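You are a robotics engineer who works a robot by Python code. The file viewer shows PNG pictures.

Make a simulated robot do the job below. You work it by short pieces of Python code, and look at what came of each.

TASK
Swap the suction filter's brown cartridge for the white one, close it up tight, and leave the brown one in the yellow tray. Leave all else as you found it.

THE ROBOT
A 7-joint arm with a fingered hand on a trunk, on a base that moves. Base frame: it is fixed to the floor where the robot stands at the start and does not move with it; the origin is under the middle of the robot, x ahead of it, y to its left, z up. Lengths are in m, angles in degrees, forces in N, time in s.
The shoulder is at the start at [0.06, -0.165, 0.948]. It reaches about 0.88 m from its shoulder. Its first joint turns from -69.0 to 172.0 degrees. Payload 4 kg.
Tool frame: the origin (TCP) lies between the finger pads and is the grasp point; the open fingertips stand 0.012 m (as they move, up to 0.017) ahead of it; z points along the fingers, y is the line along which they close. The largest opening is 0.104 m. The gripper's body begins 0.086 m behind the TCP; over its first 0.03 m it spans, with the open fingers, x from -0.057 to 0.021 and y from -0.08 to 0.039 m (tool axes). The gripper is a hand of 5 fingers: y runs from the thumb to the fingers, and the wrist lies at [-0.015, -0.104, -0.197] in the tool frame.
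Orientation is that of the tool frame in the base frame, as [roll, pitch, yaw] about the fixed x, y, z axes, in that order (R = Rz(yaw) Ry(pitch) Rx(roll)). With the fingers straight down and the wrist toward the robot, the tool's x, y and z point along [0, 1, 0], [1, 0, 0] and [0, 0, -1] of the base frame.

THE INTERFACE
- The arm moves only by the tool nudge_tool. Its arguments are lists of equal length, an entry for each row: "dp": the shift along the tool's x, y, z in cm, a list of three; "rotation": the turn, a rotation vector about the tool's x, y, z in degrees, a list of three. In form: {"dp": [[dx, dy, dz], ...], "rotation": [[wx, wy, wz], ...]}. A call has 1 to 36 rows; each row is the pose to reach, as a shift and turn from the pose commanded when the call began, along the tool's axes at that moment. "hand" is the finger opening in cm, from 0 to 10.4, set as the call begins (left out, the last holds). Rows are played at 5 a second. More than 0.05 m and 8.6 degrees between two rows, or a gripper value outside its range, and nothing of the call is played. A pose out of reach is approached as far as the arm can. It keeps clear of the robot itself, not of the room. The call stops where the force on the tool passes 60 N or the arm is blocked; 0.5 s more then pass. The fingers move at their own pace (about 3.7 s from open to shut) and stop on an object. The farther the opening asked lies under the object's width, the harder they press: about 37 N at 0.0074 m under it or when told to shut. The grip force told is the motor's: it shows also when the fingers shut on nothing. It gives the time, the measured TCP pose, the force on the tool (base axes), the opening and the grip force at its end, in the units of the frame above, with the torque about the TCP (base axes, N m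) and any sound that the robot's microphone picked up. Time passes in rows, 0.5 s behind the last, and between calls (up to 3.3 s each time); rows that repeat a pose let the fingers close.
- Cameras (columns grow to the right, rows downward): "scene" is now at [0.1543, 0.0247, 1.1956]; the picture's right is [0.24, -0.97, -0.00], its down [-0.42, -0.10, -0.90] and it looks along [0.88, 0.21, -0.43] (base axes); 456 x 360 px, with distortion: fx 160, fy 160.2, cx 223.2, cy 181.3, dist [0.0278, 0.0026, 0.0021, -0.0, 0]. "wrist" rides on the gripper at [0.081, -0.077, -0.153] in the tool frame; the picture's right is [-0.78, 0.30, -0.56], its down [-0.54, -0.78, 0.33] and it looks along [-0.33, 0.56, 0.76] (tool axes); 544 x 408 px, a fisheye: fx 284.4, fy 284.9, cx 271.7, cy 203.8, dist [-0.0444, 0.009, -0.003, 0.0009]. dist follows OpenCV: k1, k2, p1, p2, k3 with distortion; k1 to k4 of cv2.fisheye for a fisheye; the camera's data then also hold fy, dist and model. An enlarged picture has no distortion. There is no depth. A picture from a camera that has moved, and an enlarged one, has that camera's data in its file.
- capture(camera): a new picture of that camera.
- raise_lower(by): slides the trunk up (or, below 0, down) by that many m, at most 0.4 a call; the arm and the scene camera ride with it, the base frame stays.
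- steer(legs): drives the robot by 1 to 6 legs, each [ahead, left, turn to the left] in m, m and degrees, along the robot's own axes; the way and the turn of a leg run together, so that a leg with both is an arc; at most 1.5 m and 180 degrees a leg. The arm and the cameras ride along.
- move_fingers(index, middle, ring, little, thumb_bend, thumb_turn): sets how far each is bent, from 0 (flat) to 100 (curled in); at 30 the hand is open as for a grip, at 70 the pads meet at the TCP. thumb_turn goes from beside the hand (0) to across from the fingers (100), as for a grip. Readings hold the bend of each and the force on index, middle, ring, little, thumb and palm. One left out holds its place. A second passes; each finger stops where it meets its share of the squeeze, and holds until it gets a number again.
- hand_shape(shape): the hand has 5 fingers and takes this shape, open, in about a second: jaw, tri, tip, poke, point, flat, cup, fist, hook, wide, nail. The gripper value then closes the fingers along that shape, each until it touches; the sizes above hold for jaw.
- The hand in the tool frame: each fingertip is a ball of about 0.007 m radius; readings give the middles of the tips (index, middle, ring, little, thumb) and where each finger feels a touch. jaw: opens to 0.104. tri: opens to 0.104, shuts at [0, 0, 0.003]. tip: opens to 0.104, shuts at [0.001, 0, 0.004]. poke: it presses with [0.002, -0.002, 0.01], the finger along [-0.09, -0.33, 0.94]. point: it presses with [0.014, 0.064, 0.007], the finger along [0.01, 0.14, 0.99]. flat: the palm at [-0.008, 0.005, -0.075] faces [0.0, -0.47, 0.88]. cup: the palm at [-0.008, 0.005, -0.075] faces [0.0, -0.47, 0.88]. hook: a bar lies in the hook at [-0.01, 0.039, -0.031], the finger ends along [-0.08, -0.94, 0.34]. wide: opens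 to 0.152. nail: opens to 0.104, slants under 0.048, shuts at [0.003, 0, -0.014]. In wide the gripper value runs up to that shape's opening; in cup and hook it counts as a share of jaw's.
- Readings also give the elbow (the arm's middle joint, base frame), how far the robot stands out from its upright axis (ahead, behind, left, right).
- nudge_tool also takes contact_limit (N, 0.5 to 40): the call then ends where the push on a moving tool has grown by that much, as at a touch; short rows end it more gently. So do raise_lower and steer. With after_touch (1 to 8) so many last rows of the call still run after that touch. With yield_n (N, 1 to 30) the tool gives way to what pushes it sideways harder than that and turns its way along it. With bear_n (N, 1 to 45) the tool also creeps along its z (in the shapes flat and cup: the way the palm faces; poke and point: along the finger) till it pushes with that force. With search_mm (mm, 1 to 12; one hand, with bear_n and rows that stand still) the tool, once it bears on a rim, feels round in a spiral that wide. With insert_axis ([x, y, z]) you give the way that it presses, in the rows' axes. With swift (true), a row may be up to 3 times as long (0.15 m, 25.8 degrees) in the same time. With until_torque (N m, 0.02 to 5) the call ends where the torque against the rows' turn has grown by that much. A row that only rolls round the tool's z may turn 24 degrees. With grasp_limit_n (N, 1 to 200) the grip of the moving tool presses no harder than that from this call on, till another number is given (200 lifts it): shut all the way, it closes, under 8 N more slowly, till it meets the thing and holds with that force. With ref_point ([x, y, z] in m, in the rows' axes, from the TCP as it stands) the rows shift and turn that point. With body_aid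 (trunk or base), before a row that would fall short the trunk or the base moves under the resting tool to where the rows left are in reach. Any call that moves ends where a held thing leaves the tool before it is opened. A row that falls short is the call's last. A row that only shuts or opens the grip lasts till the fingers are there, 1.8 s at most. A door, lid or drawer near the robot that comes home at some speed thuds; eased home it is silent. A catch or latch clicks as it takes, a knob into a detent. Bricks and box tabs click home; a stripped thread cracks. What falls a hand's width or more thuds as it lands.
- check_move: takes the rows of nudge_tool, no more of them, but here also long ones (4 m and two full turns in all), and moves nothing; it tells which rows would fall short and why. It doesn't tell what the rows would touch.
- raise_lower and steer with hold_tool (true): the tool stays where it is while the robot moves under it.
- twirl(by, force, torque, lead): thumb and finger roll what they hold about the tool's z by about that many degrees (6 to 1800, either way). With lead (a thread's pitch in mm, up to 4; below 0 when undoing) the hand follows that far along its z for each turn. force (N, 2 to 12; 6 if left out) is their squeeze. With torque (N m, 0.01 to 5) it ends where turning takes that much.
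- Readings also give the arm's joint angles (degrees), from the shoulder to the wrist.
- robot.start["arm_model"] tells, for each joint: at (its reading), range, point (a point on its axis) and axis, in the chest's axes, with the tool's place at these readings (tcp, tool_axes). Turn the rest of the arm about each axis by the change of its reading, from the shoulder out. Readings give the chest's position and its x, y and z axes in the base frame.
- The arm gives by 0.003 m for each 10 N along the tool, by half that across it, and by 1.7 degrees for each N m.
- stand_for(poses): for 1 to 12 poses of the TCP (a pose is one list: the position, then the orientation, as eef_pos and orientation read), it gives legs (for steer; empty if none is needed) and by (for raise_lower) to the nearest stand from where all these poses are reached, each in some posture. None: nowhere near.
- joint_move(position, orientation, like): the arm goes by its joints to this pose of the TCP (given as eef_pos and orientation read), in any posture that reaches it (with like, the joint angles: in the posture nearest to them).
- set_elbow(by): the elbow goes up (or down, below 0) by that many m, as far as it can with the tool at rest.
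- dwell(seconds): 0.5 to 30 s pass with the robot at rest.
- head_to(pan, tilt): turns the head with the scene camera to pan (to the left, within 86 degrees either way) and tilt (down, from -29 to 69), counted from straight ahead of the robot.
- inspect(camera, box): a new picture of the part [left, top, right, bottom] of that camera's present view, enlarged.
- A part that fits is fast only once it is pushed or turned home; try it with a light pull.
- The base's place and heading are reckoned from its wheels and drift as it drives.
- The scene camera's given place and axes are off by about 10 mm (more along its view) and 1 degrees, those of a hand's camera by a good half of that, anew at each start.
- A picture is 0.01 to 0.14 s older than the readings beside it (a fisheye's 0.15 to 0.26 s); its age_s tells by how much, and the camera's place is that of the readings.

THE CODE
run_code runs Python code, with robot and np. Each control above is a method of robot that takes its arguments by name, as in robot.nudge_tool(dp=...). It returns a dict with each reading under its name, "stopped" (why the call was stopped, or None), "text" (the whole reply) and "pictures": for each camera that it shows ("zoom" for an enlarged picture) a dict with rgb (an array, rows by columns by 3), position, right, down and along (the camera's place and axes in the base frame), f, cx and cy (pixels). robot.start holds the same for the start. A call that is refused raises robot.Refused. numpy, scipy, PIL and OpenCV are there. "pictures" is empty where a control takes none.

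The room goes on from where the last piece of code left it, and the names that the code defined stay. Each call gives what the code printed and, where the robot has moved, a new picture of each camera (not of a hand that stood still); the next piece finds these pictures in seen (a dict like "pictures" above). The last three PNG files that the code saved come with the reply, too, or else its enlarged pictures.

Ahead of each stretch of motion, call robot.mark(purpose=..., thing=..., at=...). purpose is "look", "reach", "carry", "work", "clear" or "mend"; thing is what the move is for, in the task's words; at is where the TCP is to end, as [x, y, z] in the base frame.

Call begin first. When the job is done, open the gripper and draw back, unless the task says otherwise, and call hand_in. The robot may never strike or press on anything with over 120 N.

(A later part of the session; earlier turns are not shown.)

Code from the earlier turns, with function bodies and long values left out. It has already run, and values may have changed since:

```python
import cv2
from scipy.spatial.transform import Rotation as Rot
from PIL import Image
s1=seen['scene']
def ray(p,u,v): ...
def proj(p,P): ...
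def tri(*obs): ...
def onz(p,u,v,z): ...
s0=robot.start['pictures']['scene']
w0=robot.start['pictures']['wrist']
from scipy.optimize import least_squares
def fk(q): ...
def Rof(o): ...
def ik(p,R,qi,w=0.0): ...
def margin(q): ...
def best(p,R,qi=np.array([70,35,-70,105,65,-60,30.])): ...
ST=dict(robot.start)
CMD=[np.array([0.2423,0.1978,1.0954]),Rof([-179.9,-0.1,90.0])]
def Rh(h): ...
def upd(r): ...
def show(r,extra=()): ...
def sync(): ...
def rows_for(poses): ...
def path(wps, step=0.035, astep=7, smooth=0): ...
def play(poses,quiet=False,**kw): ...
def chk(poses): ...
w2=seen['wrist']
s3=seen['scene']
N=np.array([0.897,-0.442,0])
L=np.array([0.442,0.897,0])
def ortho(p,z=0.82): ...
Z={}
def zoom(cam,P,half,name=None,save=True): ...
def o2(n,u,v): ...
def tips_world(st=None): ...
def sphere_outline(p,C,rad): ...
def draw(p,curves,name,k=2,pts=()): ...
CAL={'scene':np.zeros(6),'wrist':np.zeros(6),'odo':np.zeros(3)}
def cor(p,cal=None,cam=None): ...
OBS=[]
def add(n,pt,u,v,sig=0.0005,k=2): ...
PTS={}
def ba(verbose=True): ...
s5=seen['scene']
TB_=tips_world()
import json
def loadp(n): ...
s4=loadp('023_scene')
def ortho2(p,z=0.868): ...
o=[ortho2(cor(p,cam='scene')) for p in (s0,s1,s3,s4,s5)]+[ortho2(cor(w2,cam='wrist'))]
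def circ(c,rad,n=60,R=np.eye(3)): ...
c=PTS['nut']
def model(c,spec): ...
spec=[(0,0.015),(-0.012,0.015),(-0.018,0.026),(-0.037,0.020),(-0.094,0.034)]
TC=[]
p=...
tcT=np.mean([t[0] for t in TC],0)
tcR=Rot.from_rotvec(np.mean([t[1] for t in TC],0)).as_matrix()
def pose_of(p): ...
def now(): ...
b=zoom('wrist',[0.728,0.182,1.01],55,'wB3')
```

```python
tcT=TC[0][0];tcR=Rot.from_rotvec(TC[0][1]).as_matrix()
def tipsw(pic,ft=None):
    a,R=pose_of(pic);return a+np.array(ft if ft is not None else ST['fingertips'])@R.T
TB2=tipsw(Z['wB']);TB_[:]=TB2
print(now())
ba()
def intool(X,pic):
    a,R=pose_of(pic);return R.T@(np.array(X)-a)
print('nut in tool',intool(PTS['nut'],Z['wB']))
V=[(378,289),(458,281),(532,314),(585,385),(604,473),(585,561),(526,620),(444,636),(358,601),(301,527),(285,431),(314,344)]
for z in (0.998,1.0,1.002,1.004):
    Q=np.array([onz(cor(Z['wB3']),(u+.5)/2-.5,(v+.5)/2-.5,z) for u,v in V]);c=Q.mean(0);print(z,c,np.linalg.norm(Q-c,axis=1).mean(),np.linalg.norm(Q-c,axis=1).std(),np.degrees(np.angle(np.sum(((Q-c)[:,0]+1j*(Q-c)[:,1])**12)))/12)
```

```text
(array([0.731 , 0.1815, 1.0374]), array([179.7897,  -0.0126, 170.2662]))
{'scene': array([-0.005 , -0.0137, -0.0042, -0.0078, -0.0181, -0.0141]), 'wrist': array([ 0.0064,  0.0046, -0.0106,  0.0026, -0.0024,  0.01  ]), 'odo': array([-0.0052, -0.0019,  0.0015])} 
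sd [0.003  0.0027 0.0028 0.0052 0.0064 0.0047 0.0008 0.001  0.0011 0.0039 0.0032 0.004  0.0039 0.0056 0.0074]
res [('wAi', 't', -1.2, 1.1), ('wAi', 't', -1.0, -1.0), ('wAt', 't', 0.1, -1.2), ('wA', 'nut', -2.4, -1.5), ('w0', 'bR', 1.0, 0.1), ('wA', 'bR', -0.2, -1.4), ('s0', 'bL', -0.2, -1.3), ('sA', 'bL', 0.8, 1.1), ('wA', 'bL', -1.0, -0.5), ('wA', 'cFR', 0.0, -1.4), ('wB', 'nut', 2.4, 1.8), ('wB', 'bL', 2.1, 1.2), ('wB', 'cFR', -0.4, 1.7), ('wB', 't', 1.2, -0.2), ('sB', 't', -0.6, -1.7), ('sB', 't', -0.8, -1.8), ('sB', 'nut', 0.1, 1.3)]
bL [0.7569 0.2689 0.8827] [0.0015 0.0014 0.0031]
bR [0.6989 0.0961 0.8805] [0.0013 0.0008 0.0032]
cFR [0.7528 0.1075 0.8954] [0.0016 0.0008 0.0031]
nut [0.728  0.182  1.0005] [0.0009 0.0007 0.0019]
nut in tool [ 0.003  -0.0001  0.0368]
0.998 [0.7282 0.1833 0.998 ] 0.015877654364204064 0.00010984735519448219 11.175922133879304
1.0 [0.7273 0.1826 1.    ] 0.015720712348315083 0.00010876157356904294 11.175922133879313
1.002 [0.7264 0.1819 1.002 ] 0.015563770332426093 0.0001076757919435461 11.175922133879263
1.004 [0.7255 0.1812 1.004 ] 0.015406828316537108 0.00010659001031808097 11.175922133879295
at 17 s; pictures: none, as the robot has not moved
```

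```python
Z['s0'].update(st='0');Z['w0'].update(st='0',tcp=np.array(robot.start['eef_pos']),ori=robot.start['orientation'])
for n in Z:
    if 'st' not in Z[n]: Z[n]['st']=n[1]
STN={}
def station(s,wpic):
    a,R=pose_of(wpic);Rr=Rof(wpic['ori'])
    STN[s]=dict(p=(a+wpic['tcp'])/2,R=Rot.from_matrix([R,Rr]).mean().as_matrix(),d=np.zeros(12))
tcT=np.array([0.0815,-0.0768,-0.1532]);tcR=Rot.from_rotvec(np.mean([t[1] for t in TC],0)).as_matrix()
for s in '0AB': station(s,Z['w'+s])
def rv(x): return Rot.from_rotvec(x).as_matrix()
def toolpose(s,d=None,cal=None):
    S=STN[s];d=S['d'] if d is None else d;cal=cal or CAL
    p=S['p']+d[:3];R=rv(d[3:6])@S['R']
    if s=='0': o=cal['odo'];Rz=rv([0,0,o[2]]);p=Rz@p+[o[0],o[1],0];R=Rz@R
    return p,R
def C(n,d=None,cal=None):
    p=Z[n] if isinstance(n,str) else n;s=p['st'];cal=cal or CAL;d=STN[s]['d'] if d is None else d
    if p['cam']=='wrist':
        a,R=toolpose(s,d,cal);c=cal['wrist'];pos=a+R@(tcT+tcR@c[:3]);Rc=R@tcR@rv(c[3:])
    else:
        q=cor(p,cal);pos=q['position']+d[6:9];Rc=rv(d[9:12])@np.stack([q['right'],q['down'],q['along']],1)
    q=dict(p);q.update(position=pos,right=Rc[:,0],down=Rc[:,1],along=Rc[:,2]);return q
ftA=np.array(robot.start['fingertips']);ftB=np.array(ST['fingertips'])
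tl=[ftA[0],ftA[1],ftA[2],ftA[4],ftA[0],ftA[4],ftB[0],ftB[0],ftB[4]];k=0
for i,o in enumerate(OBS):
    if not isinstance(o[1],str): OBS[i]=(o[0],tl[k],*o[2:]);k+=1
def ba(verbose=True):
    names=sorted({o[1] for o in OBS if isinstance(o[1],str)});sts=sorted({Z[o[0]]['st'] for o in OBS})
    for n in names:
        if n not in PTS: PTS[n]=tri(*[(C(o[0]),o[2],o[3]) for o in OBS if isinstance(o[1],str) and o[1]==n])[0]
    x0=np.r_[CAL['scene'],CAL['wrist'],CAL['odo'],np.concatenate([STN[s]['d'] for s in sts]),np.concatenate([PTS[n] for n in names])]
    pri=np.r_[0.008,0.008,0.014,[0.014]*3,0.005,0.005,0.008,[0.009]*3,0.008,0.008,0.012,np.tile([0.0007]*3+[0.0017]*3+[0.001]*3+[0.002]*3,len(sts))];m=len(pri)
    def f(x):
        cal={'scene':x[:6],'wrist':x[6:12],'odo':x[12:15]};res=[];Cc={};TP={s:toolpose(s,x[15+12*i:27+12*i],cal) for i,s in enumerate(sts)}
        for n,pt,u,v,sg in OBS:
            s=Z[n]['st']
            if n not in Cc: i=sts.index(s);Cc[n]=C(n,x[15+12*i:27+12*i],cal)
            p=Cc[n];X=x[m+3*names.index(pt):][:3] if isinstance(pt,str) else TP[s][0]+TP[s][1]@pt
            D=X-p['position'];dz=D@p['along']
            res+= [(D@p['right']-(u-p['cx'])/p['f']*dz)/sg,(D@p['down']-(v-p['cy'])/p['f']*dz)/sg]
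        return np.r_[res,x[:m]/pri]
    s=least_squares(f,x0,x_scale=0.01);x=s.x;sd=np.sqrt(np.diag(np.linalg.inv(s.jac.T@s.jac)))
    CAL.update(scene=x[:6],wrist=x[6:12],odo=x[12:15])
    for i,t in enumerate(sts): STN[t]['d']=x[15+12*i:27+12*i]
    for i,n in enumerate(names): PTS[n]=x[m+3*i:m+3+3*i]
    if verbose:
        print(CAL);print('res',[(o[0],o[1] if isinstance(o[1],str) else 't',*s.fun[2*i:2*i+2].round(1).tolist()) for i,o in enumerate(OBS) if np.abs(s.fun[2*i:2*i+2]).max()>1.3])
        print({t:(STN[t]['d'][:3]*1000).round(1).tolist() for t in sts})
        for i,n in enumerate(names): print(n,PTS[n],sd[m+3*i:m+3+3*i])
ba()
def intool(X,s):
    a,R=toolpose(s);return R.T@(np.array(X)-a)
print(intool(PTS['nut'],'B'),toolpose('B')[0])
```

```text
{'scene': array([-0.0059, -0.0088, -0.0025,  0.0004, -0.0176, -0.0126]), 'wrist': array([ 0.0044,  0.0041, -0.0098,  0.001 ,  0.0025,  0.0054]), 'odo': array([-0.0014, -0.0019,  0.0003])}
res [('wA', 'nut', -1.4, -0.1), ('wB', 'nut', 1.9, 0.6), ('wB', 'bL', 1.4, 0.4), ('sB', 't', -0.4, -1.5), ('sB', 't', -0.1, -1.6), ('sB', 'nut', 0.4, 1.8)]
{'0': [0.1, -0.1, 0.2], 'A': [-1.3, 0.7, -0.4], 'B': [1.2, -0.5, 0.2]}
bL [0.756  0.2671 0.8855] [0.0018 0.0018 0.0038]
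bR [0.6989 0.0961 0.8831] [0.0016 0.0011 0.0037]
cFR [0.7522 0.1073 0.8983] [0.0019 0.0011 0.0037]
nut [0.7272 0.1811 1.0022] [0.0012 0.0009 0.0023]
[ 0.0036 -0.0002  0.0353] [0.7307 0.1806 1.0375]
at 17 s; pictures: none, as the robot has not moved
```

```python
def rel(d,rot=None):
    return (CMD[0]+CMD[1]@np.array(d,float), CMD[1] if rot is None else CMD[1]@rv(np.radians(rot)))
def look(s,Pw=None,hw=60,Ps=None,hs=30):
    Pw=ST['eef_pos'] if Pw is None else Pw;Ps=Pw if Ps is None else Ps
    a=zoom('scene',Ps,hs,'s'+s);b=zoom('wrist',Pw,hw,'w'+s);a['st']=b['st']=s;station(s,b);STN[s]['ft']=np.array(ST['fingertips'])
    print('station',s,STN[s]['p'],Rot.from_matrix(STN[s]['R']).as_euler('xyz',degrees=True),'cmd',CMD[0],'tips',ST['fingertips'])
r=play(path([rel([0.0033,0,0.0385])],step=0.012),hand=4.2)
look('C')
```

```text
stopped: None | time: 17.9 | eef_pos: [0.7261, 0.18, 0.9985] | orientation: [179.9, -0.2, 170.2] | contact_force: [-0.1, 0.0, 0.0] | torque: [0.0, 0.03, 0.0] | width: 0.0379 | finger_force: 0.1 | finger forces: [0.1, 0.1, 0.0, 0.0, 0.1, 0.0] | joint angles: [79.9, 17.5, -83.1, 105.8, 94.3, -61.2, -21.0]
    joints allow a turn about the tool's z of : [170.0, -160.0]
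station C [0.7265 0.1805 0.9971] [179.9018  -0.1888 170.0732] cmd [0.7283 0.1816 0.9965] tips [[0.0002, 0.0296, 0.004], [-0.008, -0.0034, -0.0466], [-0.0244, -0.0069, -0.0558], [-0.0363, -0.0074, -0.0625], [-0.0003, -0.0293, 0.003]]
at 18 s; pictures: scene, wrist, sC.png, wC.png
```

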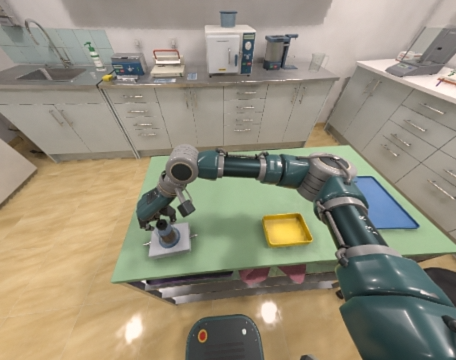

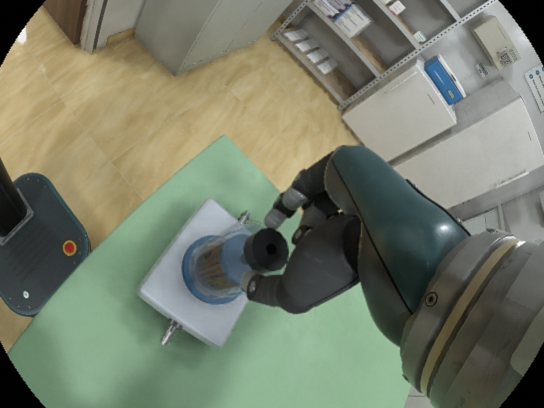

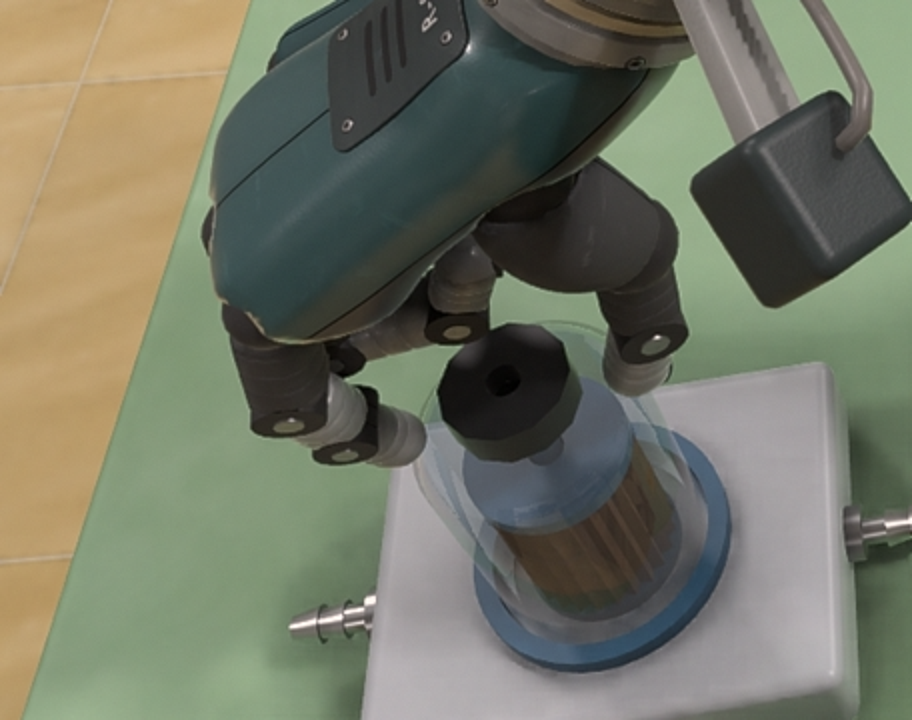

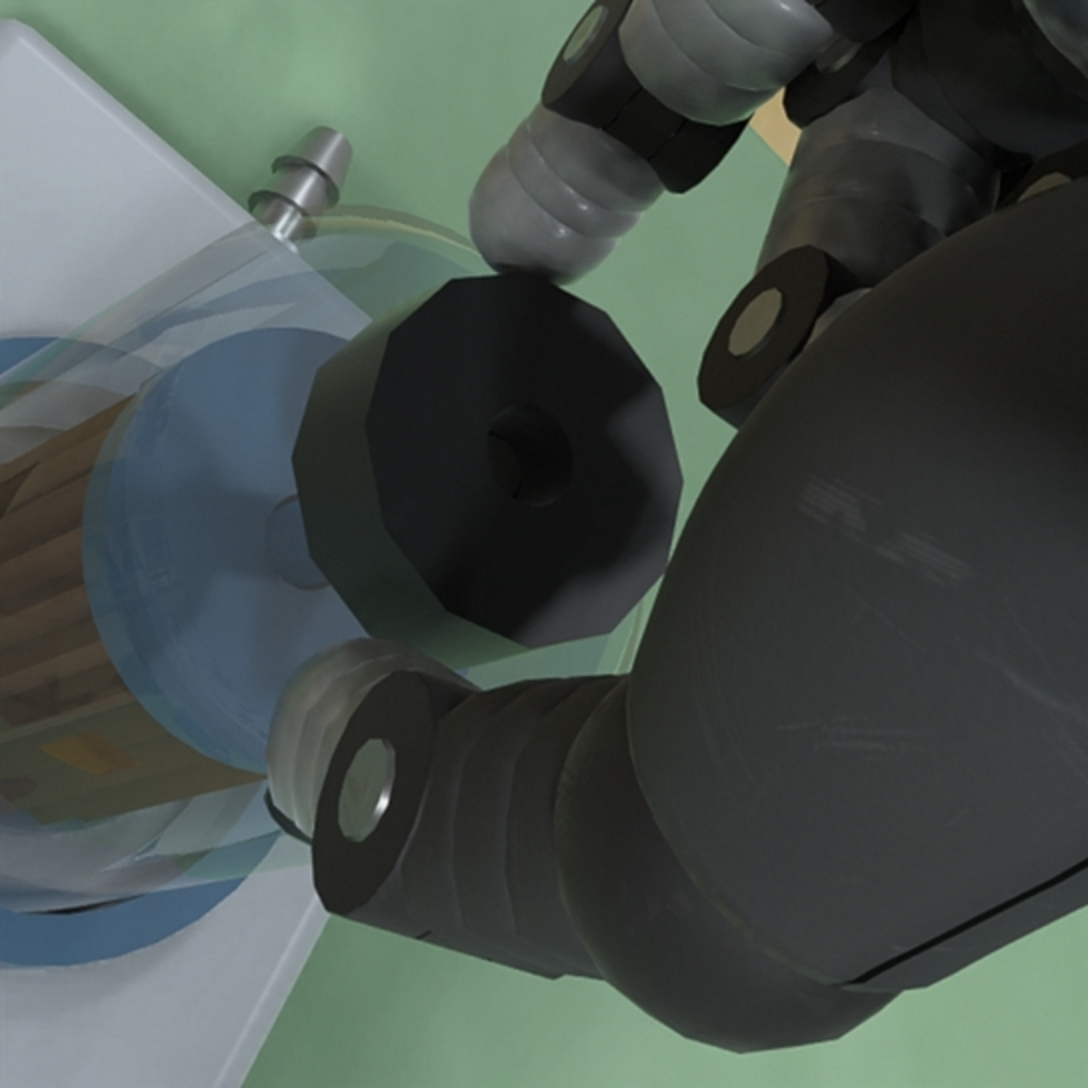

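```python
add('wC','nut',530,455,0.0003);add('wC','bL',335,134,0.001);add('sC','nut',503,380,0.0005);add('sC','bL',292,629,0.001)
add('wC',np.array([0.0002,0.029,0.004]),544,211,0.0006);add('sC',np.array([0.0002,0.029,0.004]),397,438,0.0007);add('sC',np.array([-0.0003,-0.0287,0.003]),636,367,0.0007)
ba();print(intool(PTS['nut'],'C'))
a,R=toolpose('C');T=a+STN['C']['ft']@R.T
draw(C('wC'),[sphere_outline(C('wC'),T[i],0.007) for i in (0,4)]+model(PTS['nut'],[(0,0.0155),(-0.012,0.0155)]),'a')
draw(C('sC'),[sphere_outline(C('sC'),T[i],0.007) for i in (0,4)]+model(PTS['nut'],[(0,0.0155),(-0.012,0.0155)]),'b');
```

```text
{'scene': array([-0.0071, -0.0096, -0.0024, -0.0014, -0.0151, -0.0134]), 'wrist': array([ 0.0045,  0.003 , -0.0092, -0.0021,  0.0029,  0.0033]), 'odo': array([-0.0019, -0.0018,  0.0012])}
res [('wAi', 't', -1.4, 1.7), ('wB', 'nut', 1.9, 1.4), ('wB', 'bL', 1.5, 0.7), ('sB', 't', 0.0, -1.6), ('sB', 't', 0.3, -1.8), ('sB', 'nut', -0.2, 1.9), ('wC', 't', 1.3, -4.4)]
{'0': [0.1, -0.0, 0.2], 'A': [-1.0, 0.5, -0.4], 'B': [1.6, -1.1, 0.0], 'C': [-0.8, 0.6, 0.1]}
bL [0.7582 0.2677 0.8824] [0.0015 0.0014 0.0029]
bR [0.7001 0.0958 0.881 ] [0.0015 0.001  0.003 ]
cFR [0.7538 0.1071 0.8959] [0.0017 0.001  0.0029]
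nut [0.7287 0.1815 1.0002] [0.001  0.0007 0.0016]
[-0.0029  0.0009 -0.0029]
at 18 s; pictures: a.png, b.png
```

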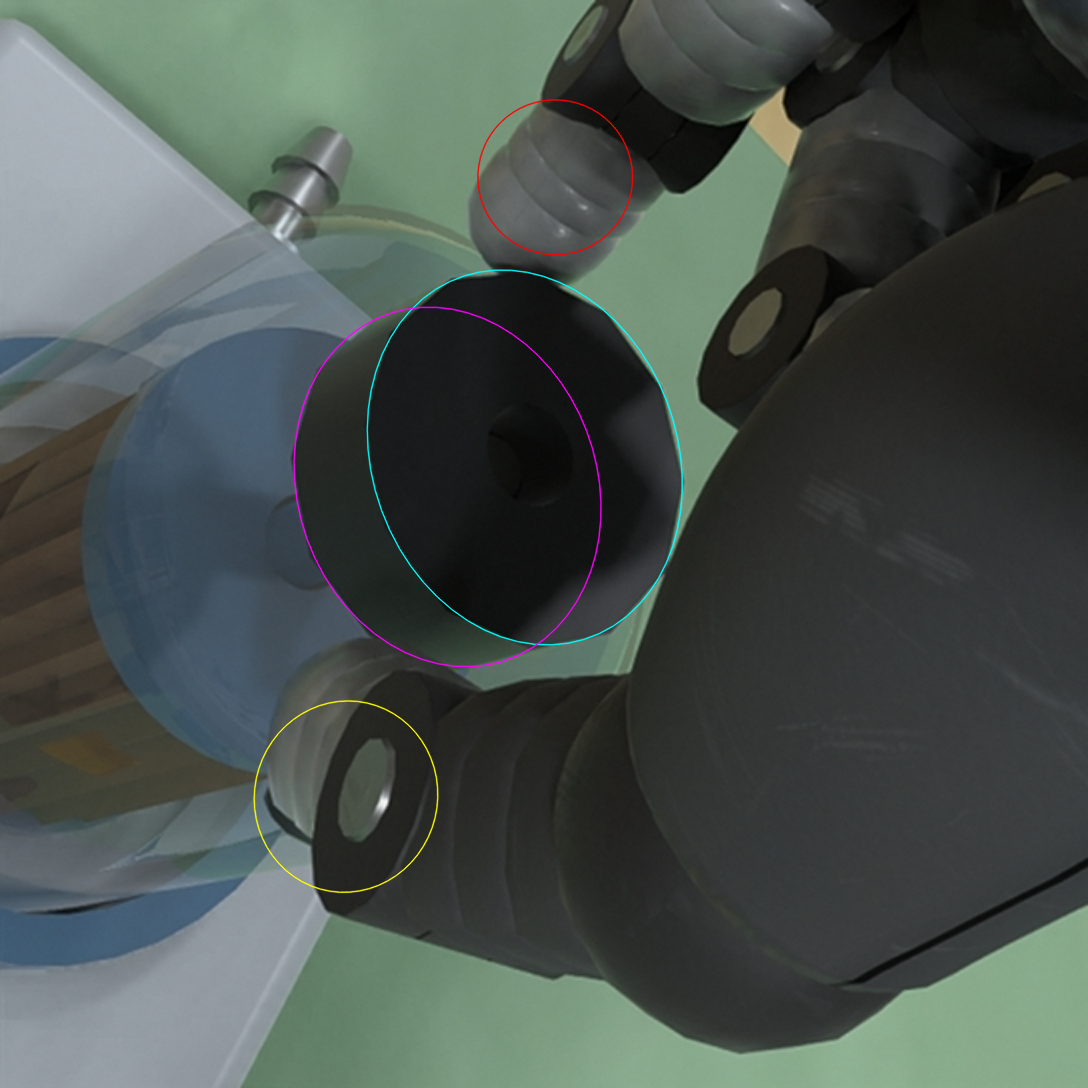

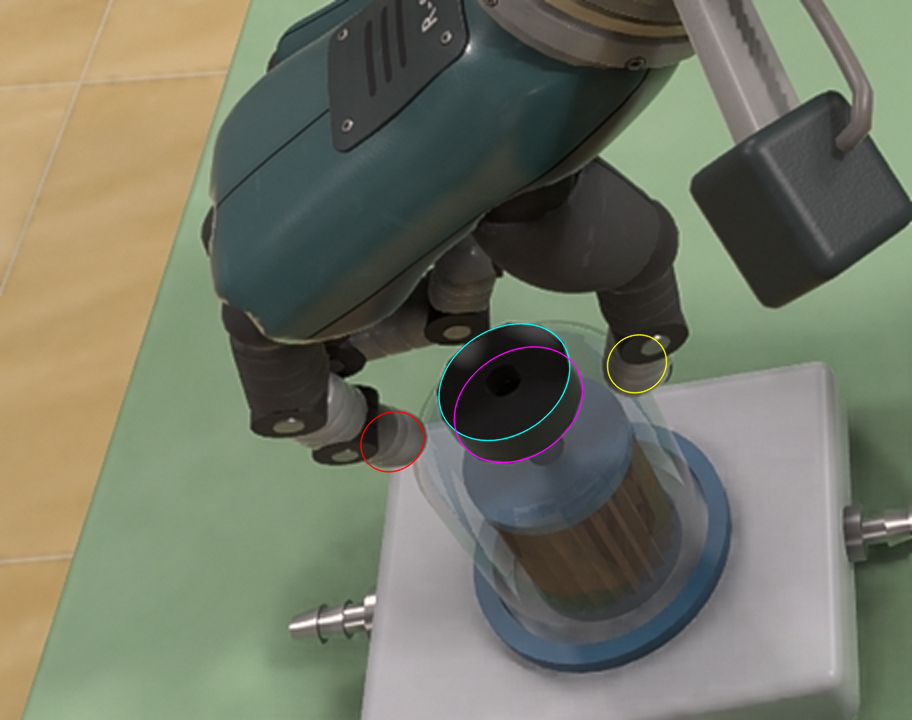

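```python
OBS[:]=[o for o in OBS if not(o[0]=='wC' and not isinstance(o[1],str))]
ba();print(intool(PTS['nut'],'C'))
look('D')
```

```text
{'scene': array([-0.007 , -0.0098, -0.0025, -0.0016, -0.0151, -0.014 ]), 'wrist': array([ 0.0042,  0.0039, -0.0092,  0.    ,  0.0037,  0.0015]), 'odo': array([-0.0037, -0.0021,  0.0011])}
res [('wB', 'nut', 2.0, 1.3), ('wB', 'bL', 1.5, 0.8), ('sB', 't', -0.1, -1.7), ('sB', 't', 0.2, -1.7), ('sB', 'nut', -0.0, 1.9)]
{'0': [0.1, -0.0, 0.2], 'A': [-0.9, 0.5, -0.3], 'B': [1.6, -1.1, 0.1], 'C': [-0.8, 0.6, 0.1]}
bL [0.7588 0.268  0.8811] [0.0015 0.0014 0.0029]
bR [0.7008 0.0954 0.8797] [0.0015 0.001  0.003 ]
cFR [0.7545 0.1069 0.8947] [0.0017 0.001  0.003 ]
nut [0.7293 0.1814 0.9992] [0.001  0.0007 0.0016]
[-0.0035  0.001  -0.0019]
station D [0.7265 0.1805 0.9971] [179.9018  -0.1888 170.0732] cmd [0.7283 0.1816 0.9965] tips [[0.0002, 0.0296, 0.004], [-0.008, -0.0034, -0.0466], [-0.0244, -0.0069, -0.0558], [-0.0363, -0.0074, -0.0625], [-0.0003, -0.0293, 0.003]]
at 18 s; pictures: sD.png, wD.png
```

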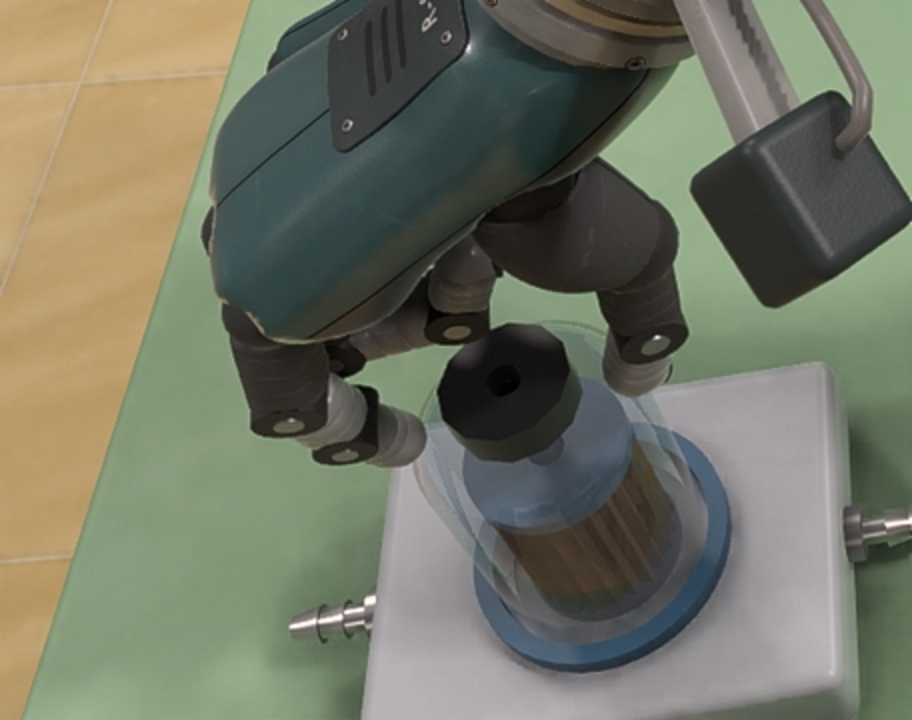

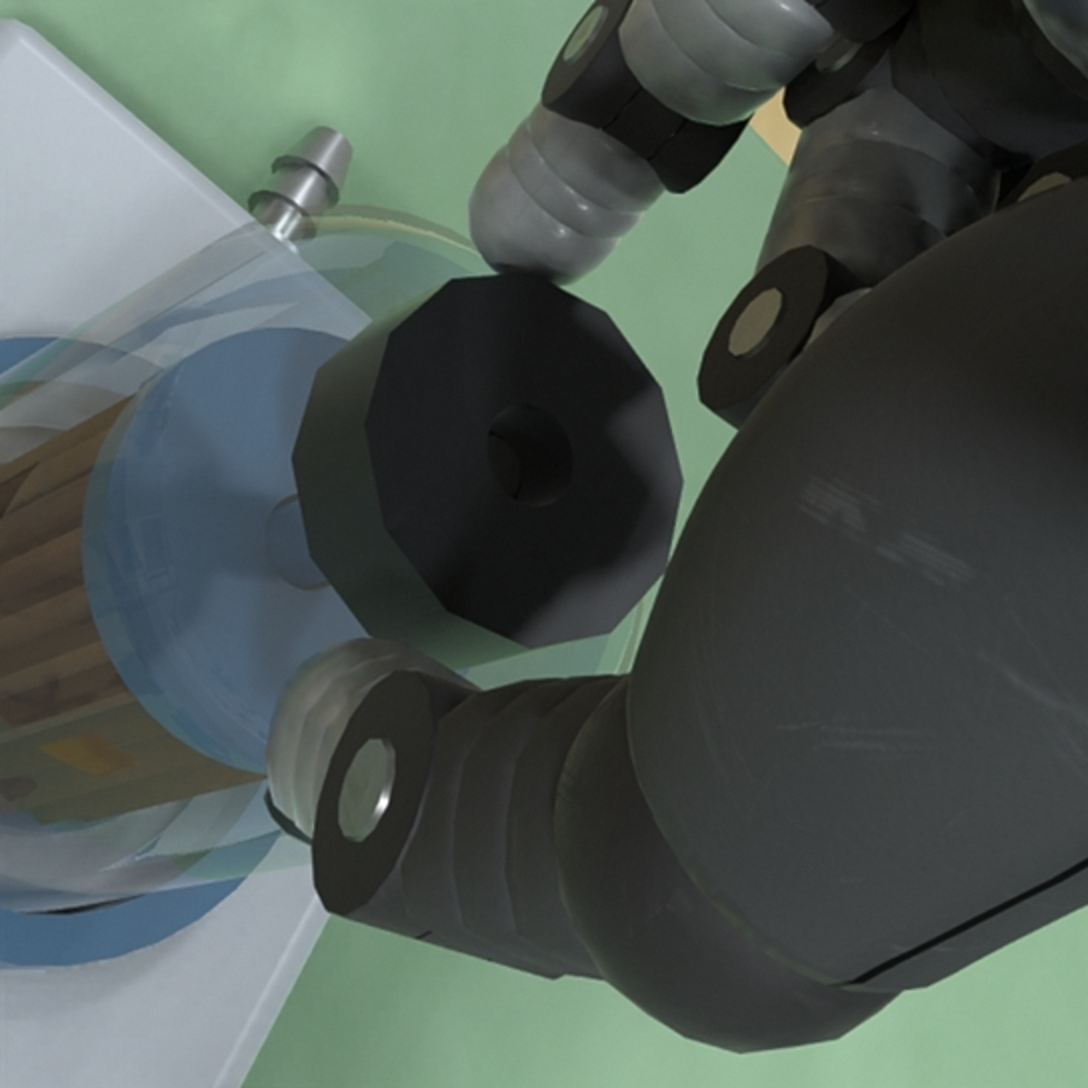

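```python
r=upd(robot.dwell(seconds=0.5));show(r)
look('D')
```

```text
stopped: None | time: 18.4 | eef_pos: [0.7262, 0.1801, 0.9986] | orientation: [179.9, -0.1, 170.2] | contact_force: [-1.0, 0.1, -0.3] | torque: [0.02, 0.01, 0.01] | width: 0.0402 | finger_force: 0.1 | finger forces: [0.0, 0.0, 0.0, 0.0, 0.0, 0.0] | joint angles: [80.0, 17.5, -83.1, 105.8, 94.3, -61.2, -21.0]
    mean force : [-0.07, -0.08, 0.1]
station D [0.7266 0.1806 0.9972] [179.9068  -0.1141 170.0915] cmd [0.7283 0.1816 0.9965] tips [[0.0003, 0.0279, 0.0036], [-0.008, -0.0034, -0.0466], [-0.0244, -0.0069, -0.0558], [-0.0363, -0.0074, -0.0625], [-0.0003, -0.0293, 0.003]]
at 18 s; pictures: scene, wrist, sD.png, wD.png
```

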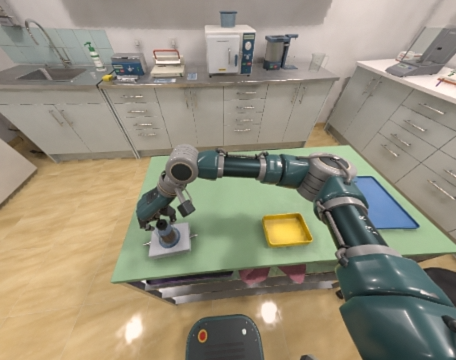

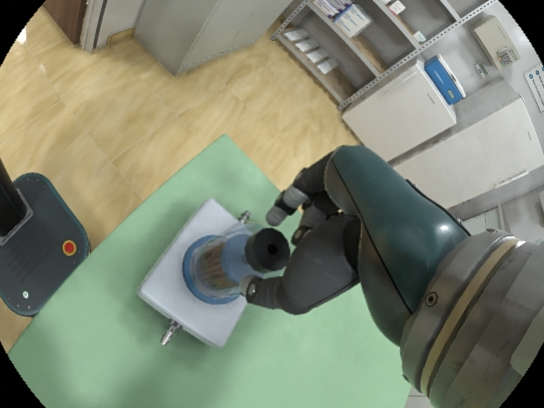

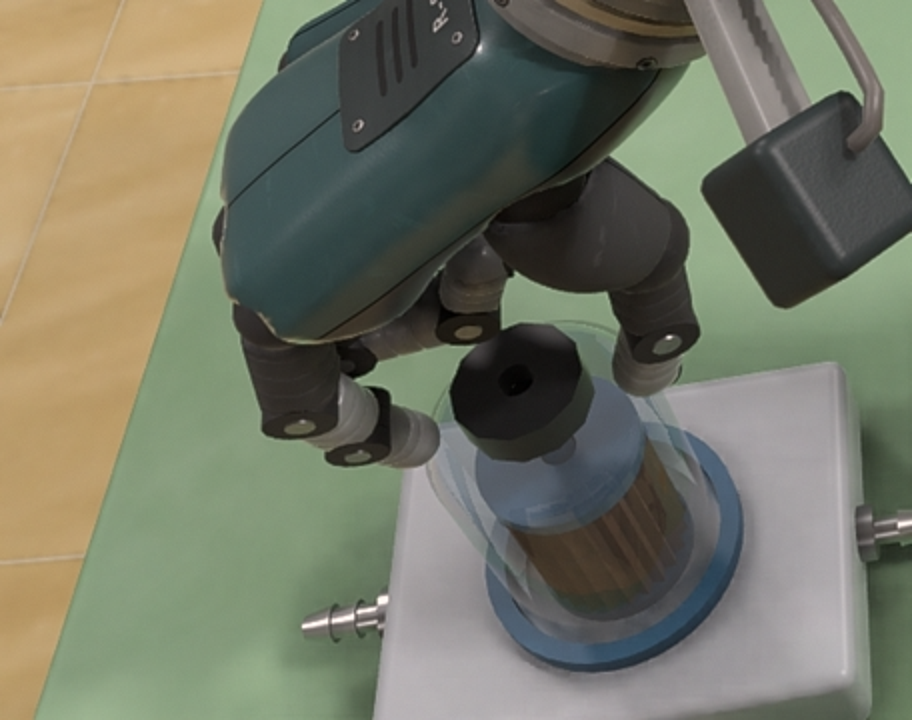

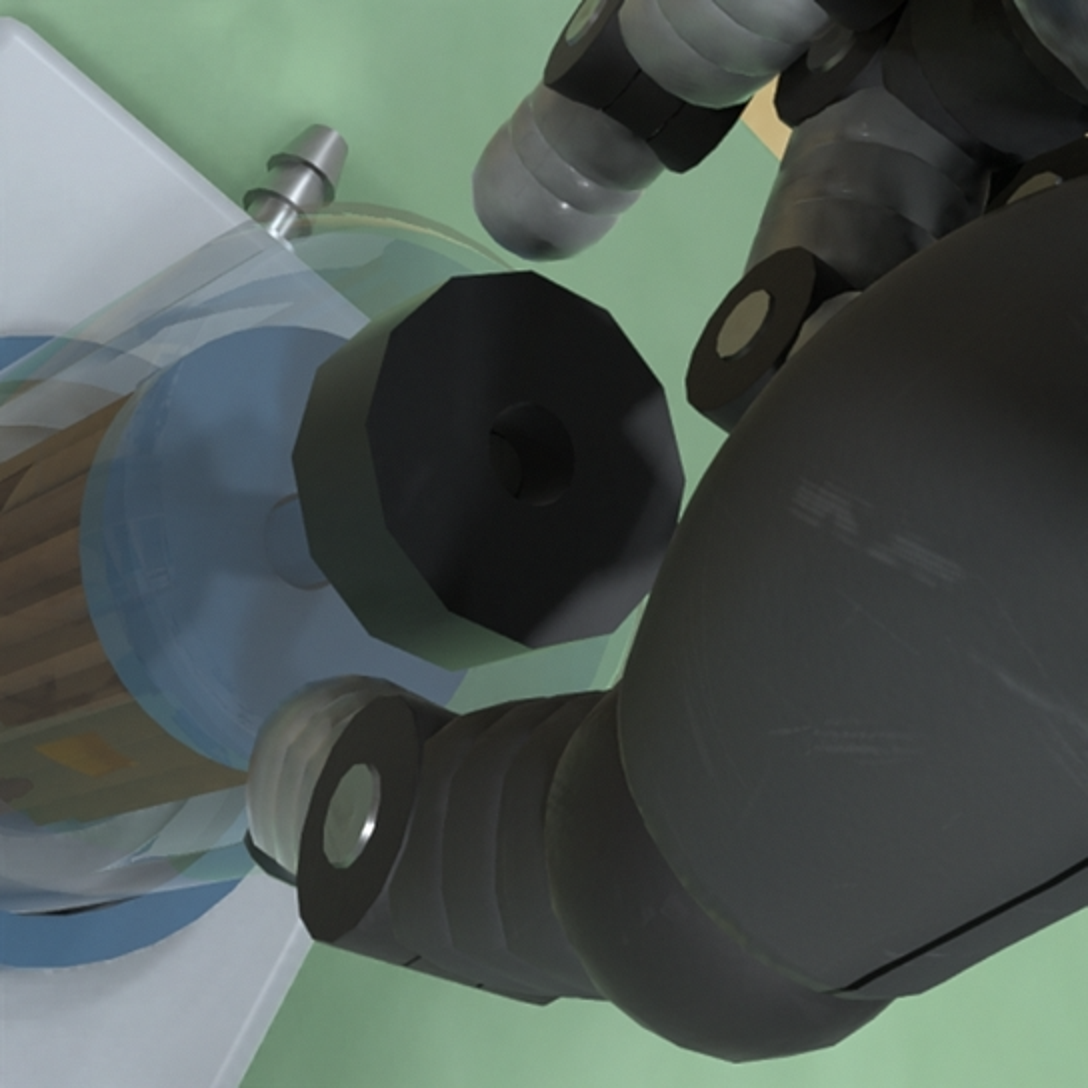

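```python
OBS[:]=[(o[0],o[1],o[2],o[3],0.0015 if o[0] in('wB','wC') and isinstance(o[1],str) else o[4]) for o in OBS if o[0]!='sC']
ft=STN['D']['ft']
add('wD','nut',532,454,0.0003);add('wD','bL',330,131,0.001);add('sD','nut',515,380,0.0005);add('sD','bL',304,628,0.001)
add('wD',ft[0],548,185,0.0005);add('wD',ft[4],345,778,0.001);add('sD',ft[0],410,438,0.0006);add('sD',ft[4],645,367,0.0006)
ba();print(intool(PTS['nut'],'D'))
```

```text
{'scene': array([-0.0067, -0.0096, -0.0031, -0.0003, -0.0146, -0.0131]), 'wrist': array([ 0.0034,  0.0037, -0.0097, -0.0007,  0.0062,  0.0023]), 'odo': array([-0.0031, -0.0014,  0.0003])}
res [('wB', 'nut', 1.7, 1.0), ('wB', 'bL', 2.0, 1.2), ('wB', 'cFR', -0.4, 1.4), ('wB', 't', 1.4, -0.2)]
{'0': [0.1, -0.0, 0.1], 'A': [-0.5, 0.3, -0.2], 'B': [0.8, -0.8, -0.0], 'C': [-0.0, 0.3, 0.1], 'D': [-0.4, 0.4, -0.1]}
bL [0.7591 0.2672 0.8823] [0.0014 0.0014 0.0028]
bR [0.7004 0.0952 0.881 ] [0.0015 0.001  0.0029]
cFR [0.7539 0.1063 0.8962] [0.0017 0.001  0.0029]
nut [0.7298 0.181  0.9998] [0.001  0.0006 0.0016]
[-0.0036  0.0007 -0.0027]
at 18 s; pictures: none, as the robot has not moved
```

```python
r=play([rel([-0.0034,0.0005,0])])
robot.mark(purpose='work',thing="suction filter's nut",at=[0.730,0.181,1.005])
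r=upd(robot.twirl(by=-180,force=10,torque=0.6,lead=-1.25));print(r['text'])
look('E',hs=40)
```

```text
stopped: None | time: 19.0 | eef_pos: [0.7305, 0.1814, 0.9972] | orientation: [179.9, -0.2, 170.2] | contact_force: [-0.4, -0.2, 0.0] | torque: [0.0, 0.03, 0.02] | width: 0.0402 | finger_force: 0.0 | finger forces: [0.0, 0.1, 0.0, 0.0, 0.1, 0.0] | joint angles: [79.9, 17.1, -83.0, 104.9, 94.5, -61.4, -21.6]
    joints allow a turn about the tool's z of : [170.0, -160.0]
time: 41.0
eef_pos: [0.73, 0.1837, 0.9996]
orientation: [-179.7, 0.2, 170.1]
contact_force: [-0.1, 0.6, -0.3]
mean force: [-0.19, 0.1, -0.27]
torque: [0.0, -0.03, 0.0]
width: 0.0367
finger_force: 0.1
shape: tip
bend: [54.0, 93.0, 95.0, 96.0, 56.0, 100.0]
finger forces: [0.0, 0.1, 0.0, 0.0, 0.0, 0.0]
fingertips: [[0.0002, 0.0261, 0.0043], [-0.008, -0.0034, -0.0466], [-0.0243, -0.0078, -0.0558], [-0.0363, -0.0074, -0.0625], [0.0002, -0.0278, 0.0029]]
joint angles: [94.3, 16.6, -97.7, 105.0, 106.2, -48.2, -23.9]
elbow: [0.5589, -0.1929, 1.2385]
trunk travel left (down, up): [-0.71, 0.2]
robot x, y, heading: [0.3114, 0.1998, -25.8]
stands out: [0.474, 0.24, 0.24, 0.303]
chest position: [0.3143, 0.1944, 1.2152]
chest axes: [[0.9015, -0.4327, -0.0028], [0.4327, 0.9015, 0.001], [0.002, -0.0021, 1.0]]
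head pan, tilt: [-4.9, 48.0]
fingers rolled: -180.0
strokes: 3
station E [0.7308 0.184  0.9985] [-179.7058    0.1586  170.0286] cmd [0.7317 0.1815 0.9965] tips [[0.0002, 0.0261, 0.0043], [-0.008, -0.0034, -0.0466], [-0.0243, -0.0078, -0.0558], [-0.0363, -0.0074, -0.0625], [0.0002, -0.0278, 0.0029]]
at 41 s; pictures: scene, wrist, sE.png, wE.png
```

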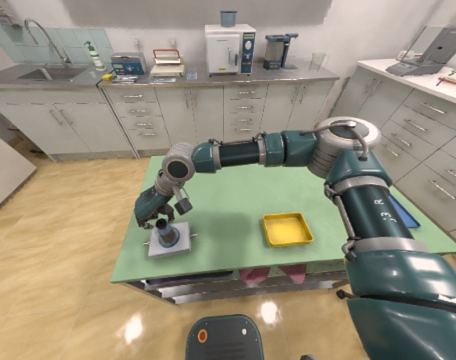

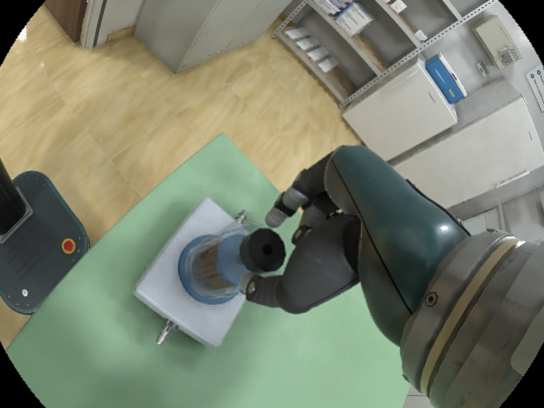

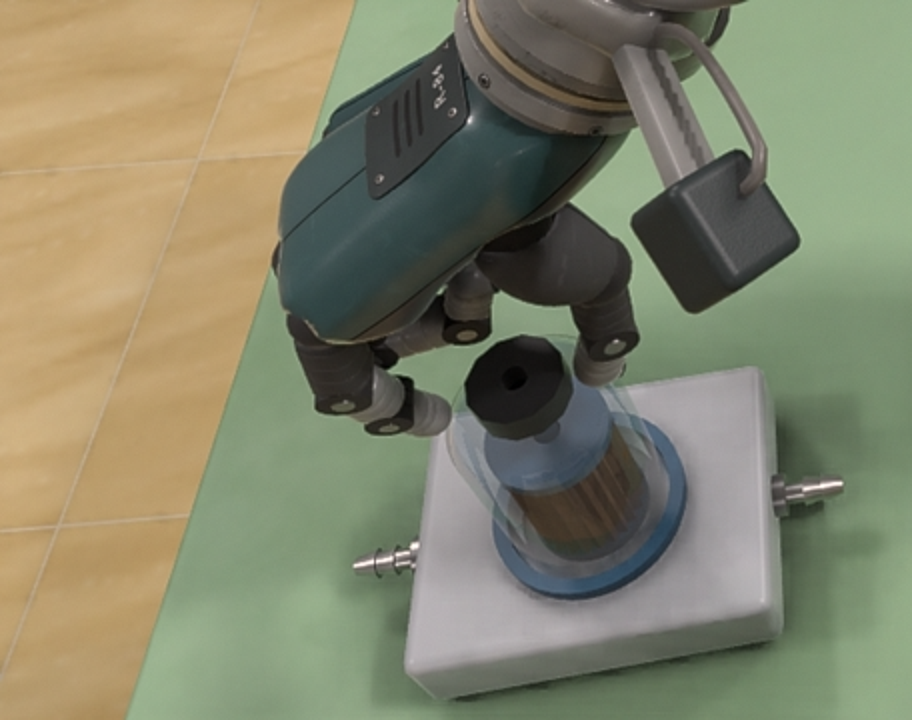

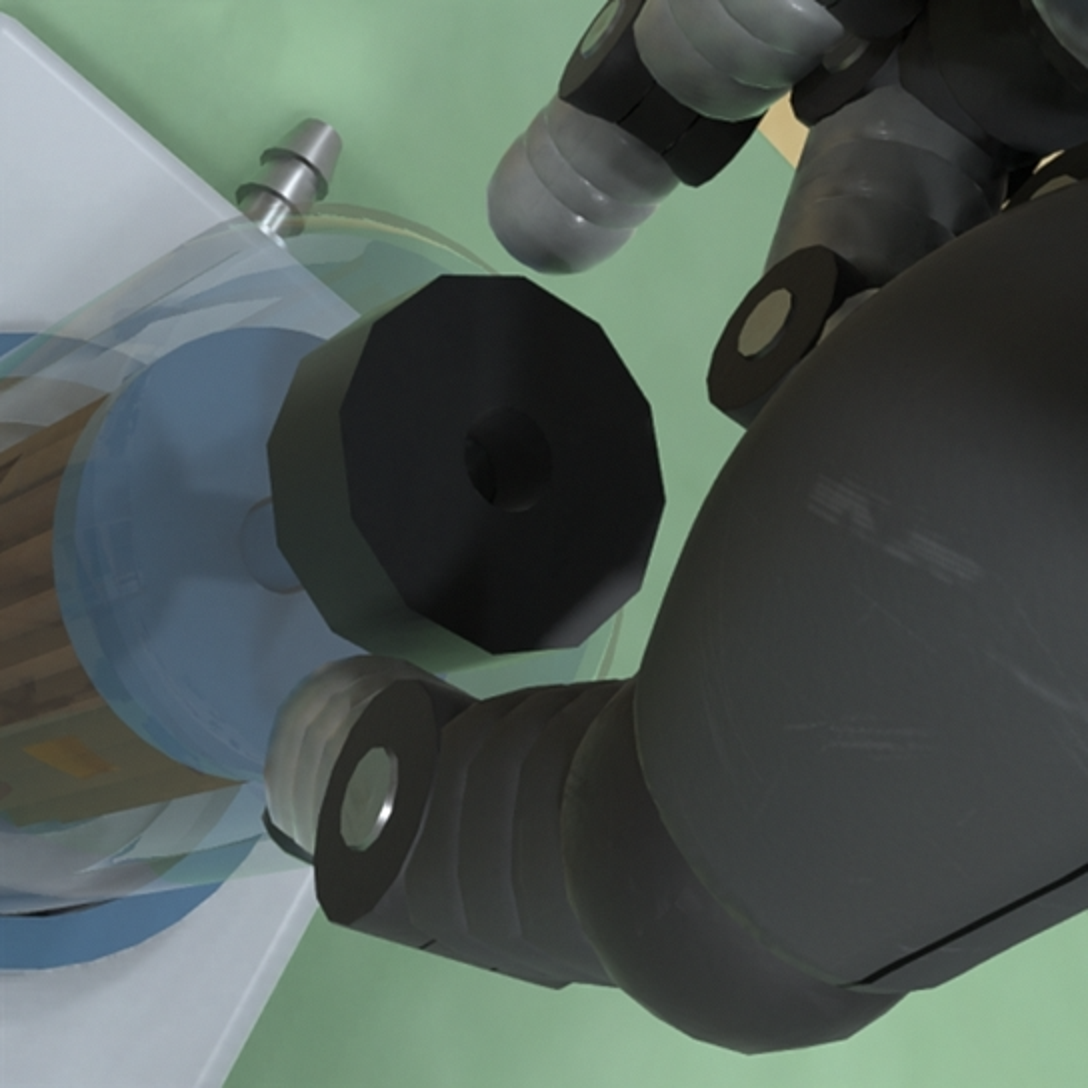

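```python
def crop(n,u,v,h,k=6,g=1.0):
    im=np.array(Z[n]['rgb']).astype(float)/255;u=int(u/2);v=int(v/2);c=cv2.getRectSubPix((im**g*255).astype(np.uint8),(2*h,2*h),(u-0.5,v-0.5))
    return cv2.resize(c,None,fx=k,fy=k,interpolation=cv2.INTER_CUBIC)
def px(u,v): return (u+.5)/2-.5,(v+.5)/2-.5
for n,ringL,top in (('wD',(265,535),(532,454)),('wE',(239,538),(509,459))):
    p=C(n);a=onz(p,*px(*ringL),0.962);b=onz(p,*px(*top),1.0);print(n,a,b,b-a)
a=zoom('scene',[0.7262,0.1801,0.9986],30,'sE2',False);a['st']='E'
Image.fromarray(np.hstack([crop('wD',532,454,45,g=0.45),crop('wE',509,459,45,g=0.45)])).save('a.png')
Image.fromarray(np.hstack([crop('sD',540,430,65,4),crop('sE2',540,430,65,4)])).save('b.png')
a=robot.inspect(camera='scene',box=[290,160,366,220])['pictures']['zoom'];Image.fromarray(a['rgb']).save('c.png')
```

```text
wD [0.7255 0.1799 0.962 ] [0.7298 0.1808 1.    ] [0.0042 0.0009 0.038 ]
wE [0.7266 0.1816 0.962 ] [0.7314 0.1828 1.    ] [0.0048 0.0012 0.038 ]
at 41 s; pictures: a.png, b.png, c.png
```

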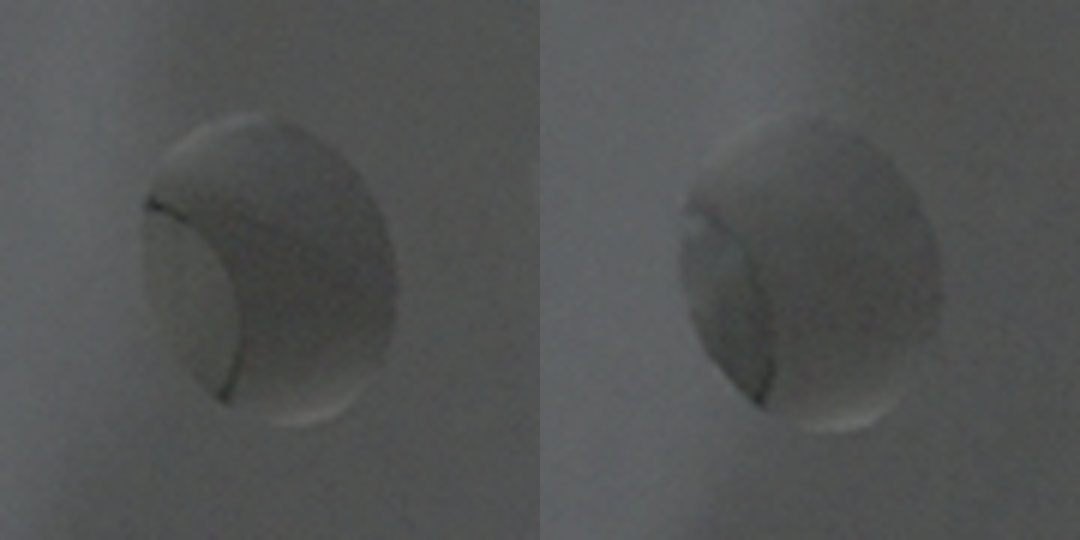

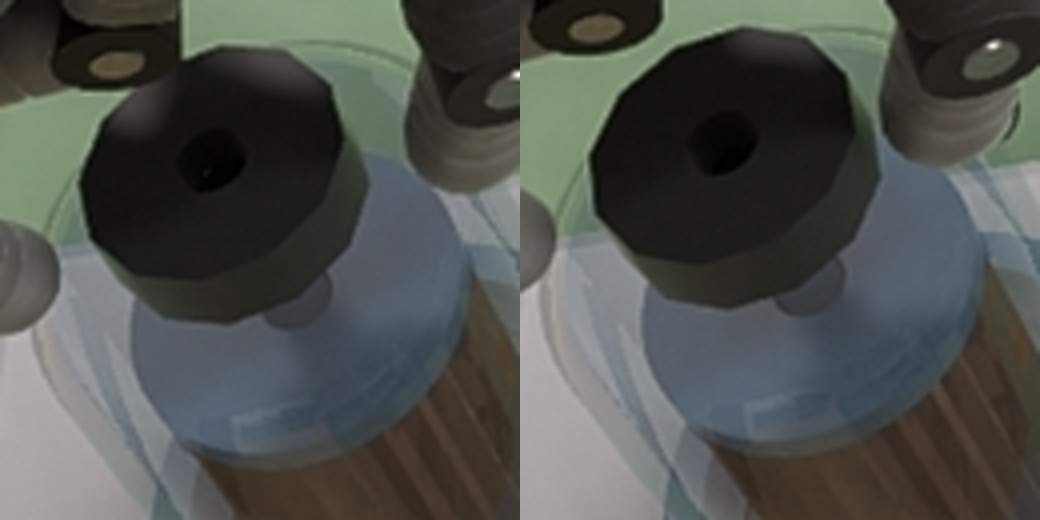

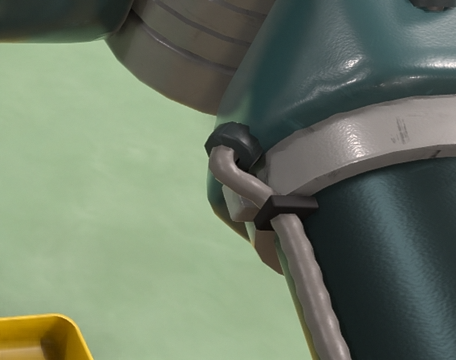

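```python
r=upd(robot.twirl(by=-720,force=6,lead=-1.5));show(r)
look('F',hs=30)
```

```text
stopped: None | time: 103.5 | eef_pos: [0.7299, 0.1808, 1.002] | orientation: [179.6, 0.7, -49.2] | contact_force: [0.3, 0.2, 0.6] | torque: [-0.03, -0.03, -0.02] | width: 0.0314 | finger_force: 0.0 | finger forces: [0.4, 0.0, 0.0, 0.0, 0.0, 0.0] | joint angles: [96.4, -16.8, -99.8, 71.9, 114.0, -115.5, -157.0]
    mean force : [-0.41, -0.14, 0.2]
    touch : [[0.0006, 0.0163, 0.004], None, None, None, None]
    fingers rolled : -680.0
    strokes : 8
station F [0.7299 0.1811 1.001 ] [179.6417   0.733  -49.2287] cmd [0.7317 0.1815 0.9965] tips [[0.0005, 0.0221, 0.0037], [-0.0081, -0.0013, -0.059], [-0.0252, -0.0043, -0.0653], [-0.0368, -0.0065, -0.0696], [-0.0005, -0.0232, 0.0028]]
at 104 s; pictures: scene, wrist, sF.png, wF.png
```

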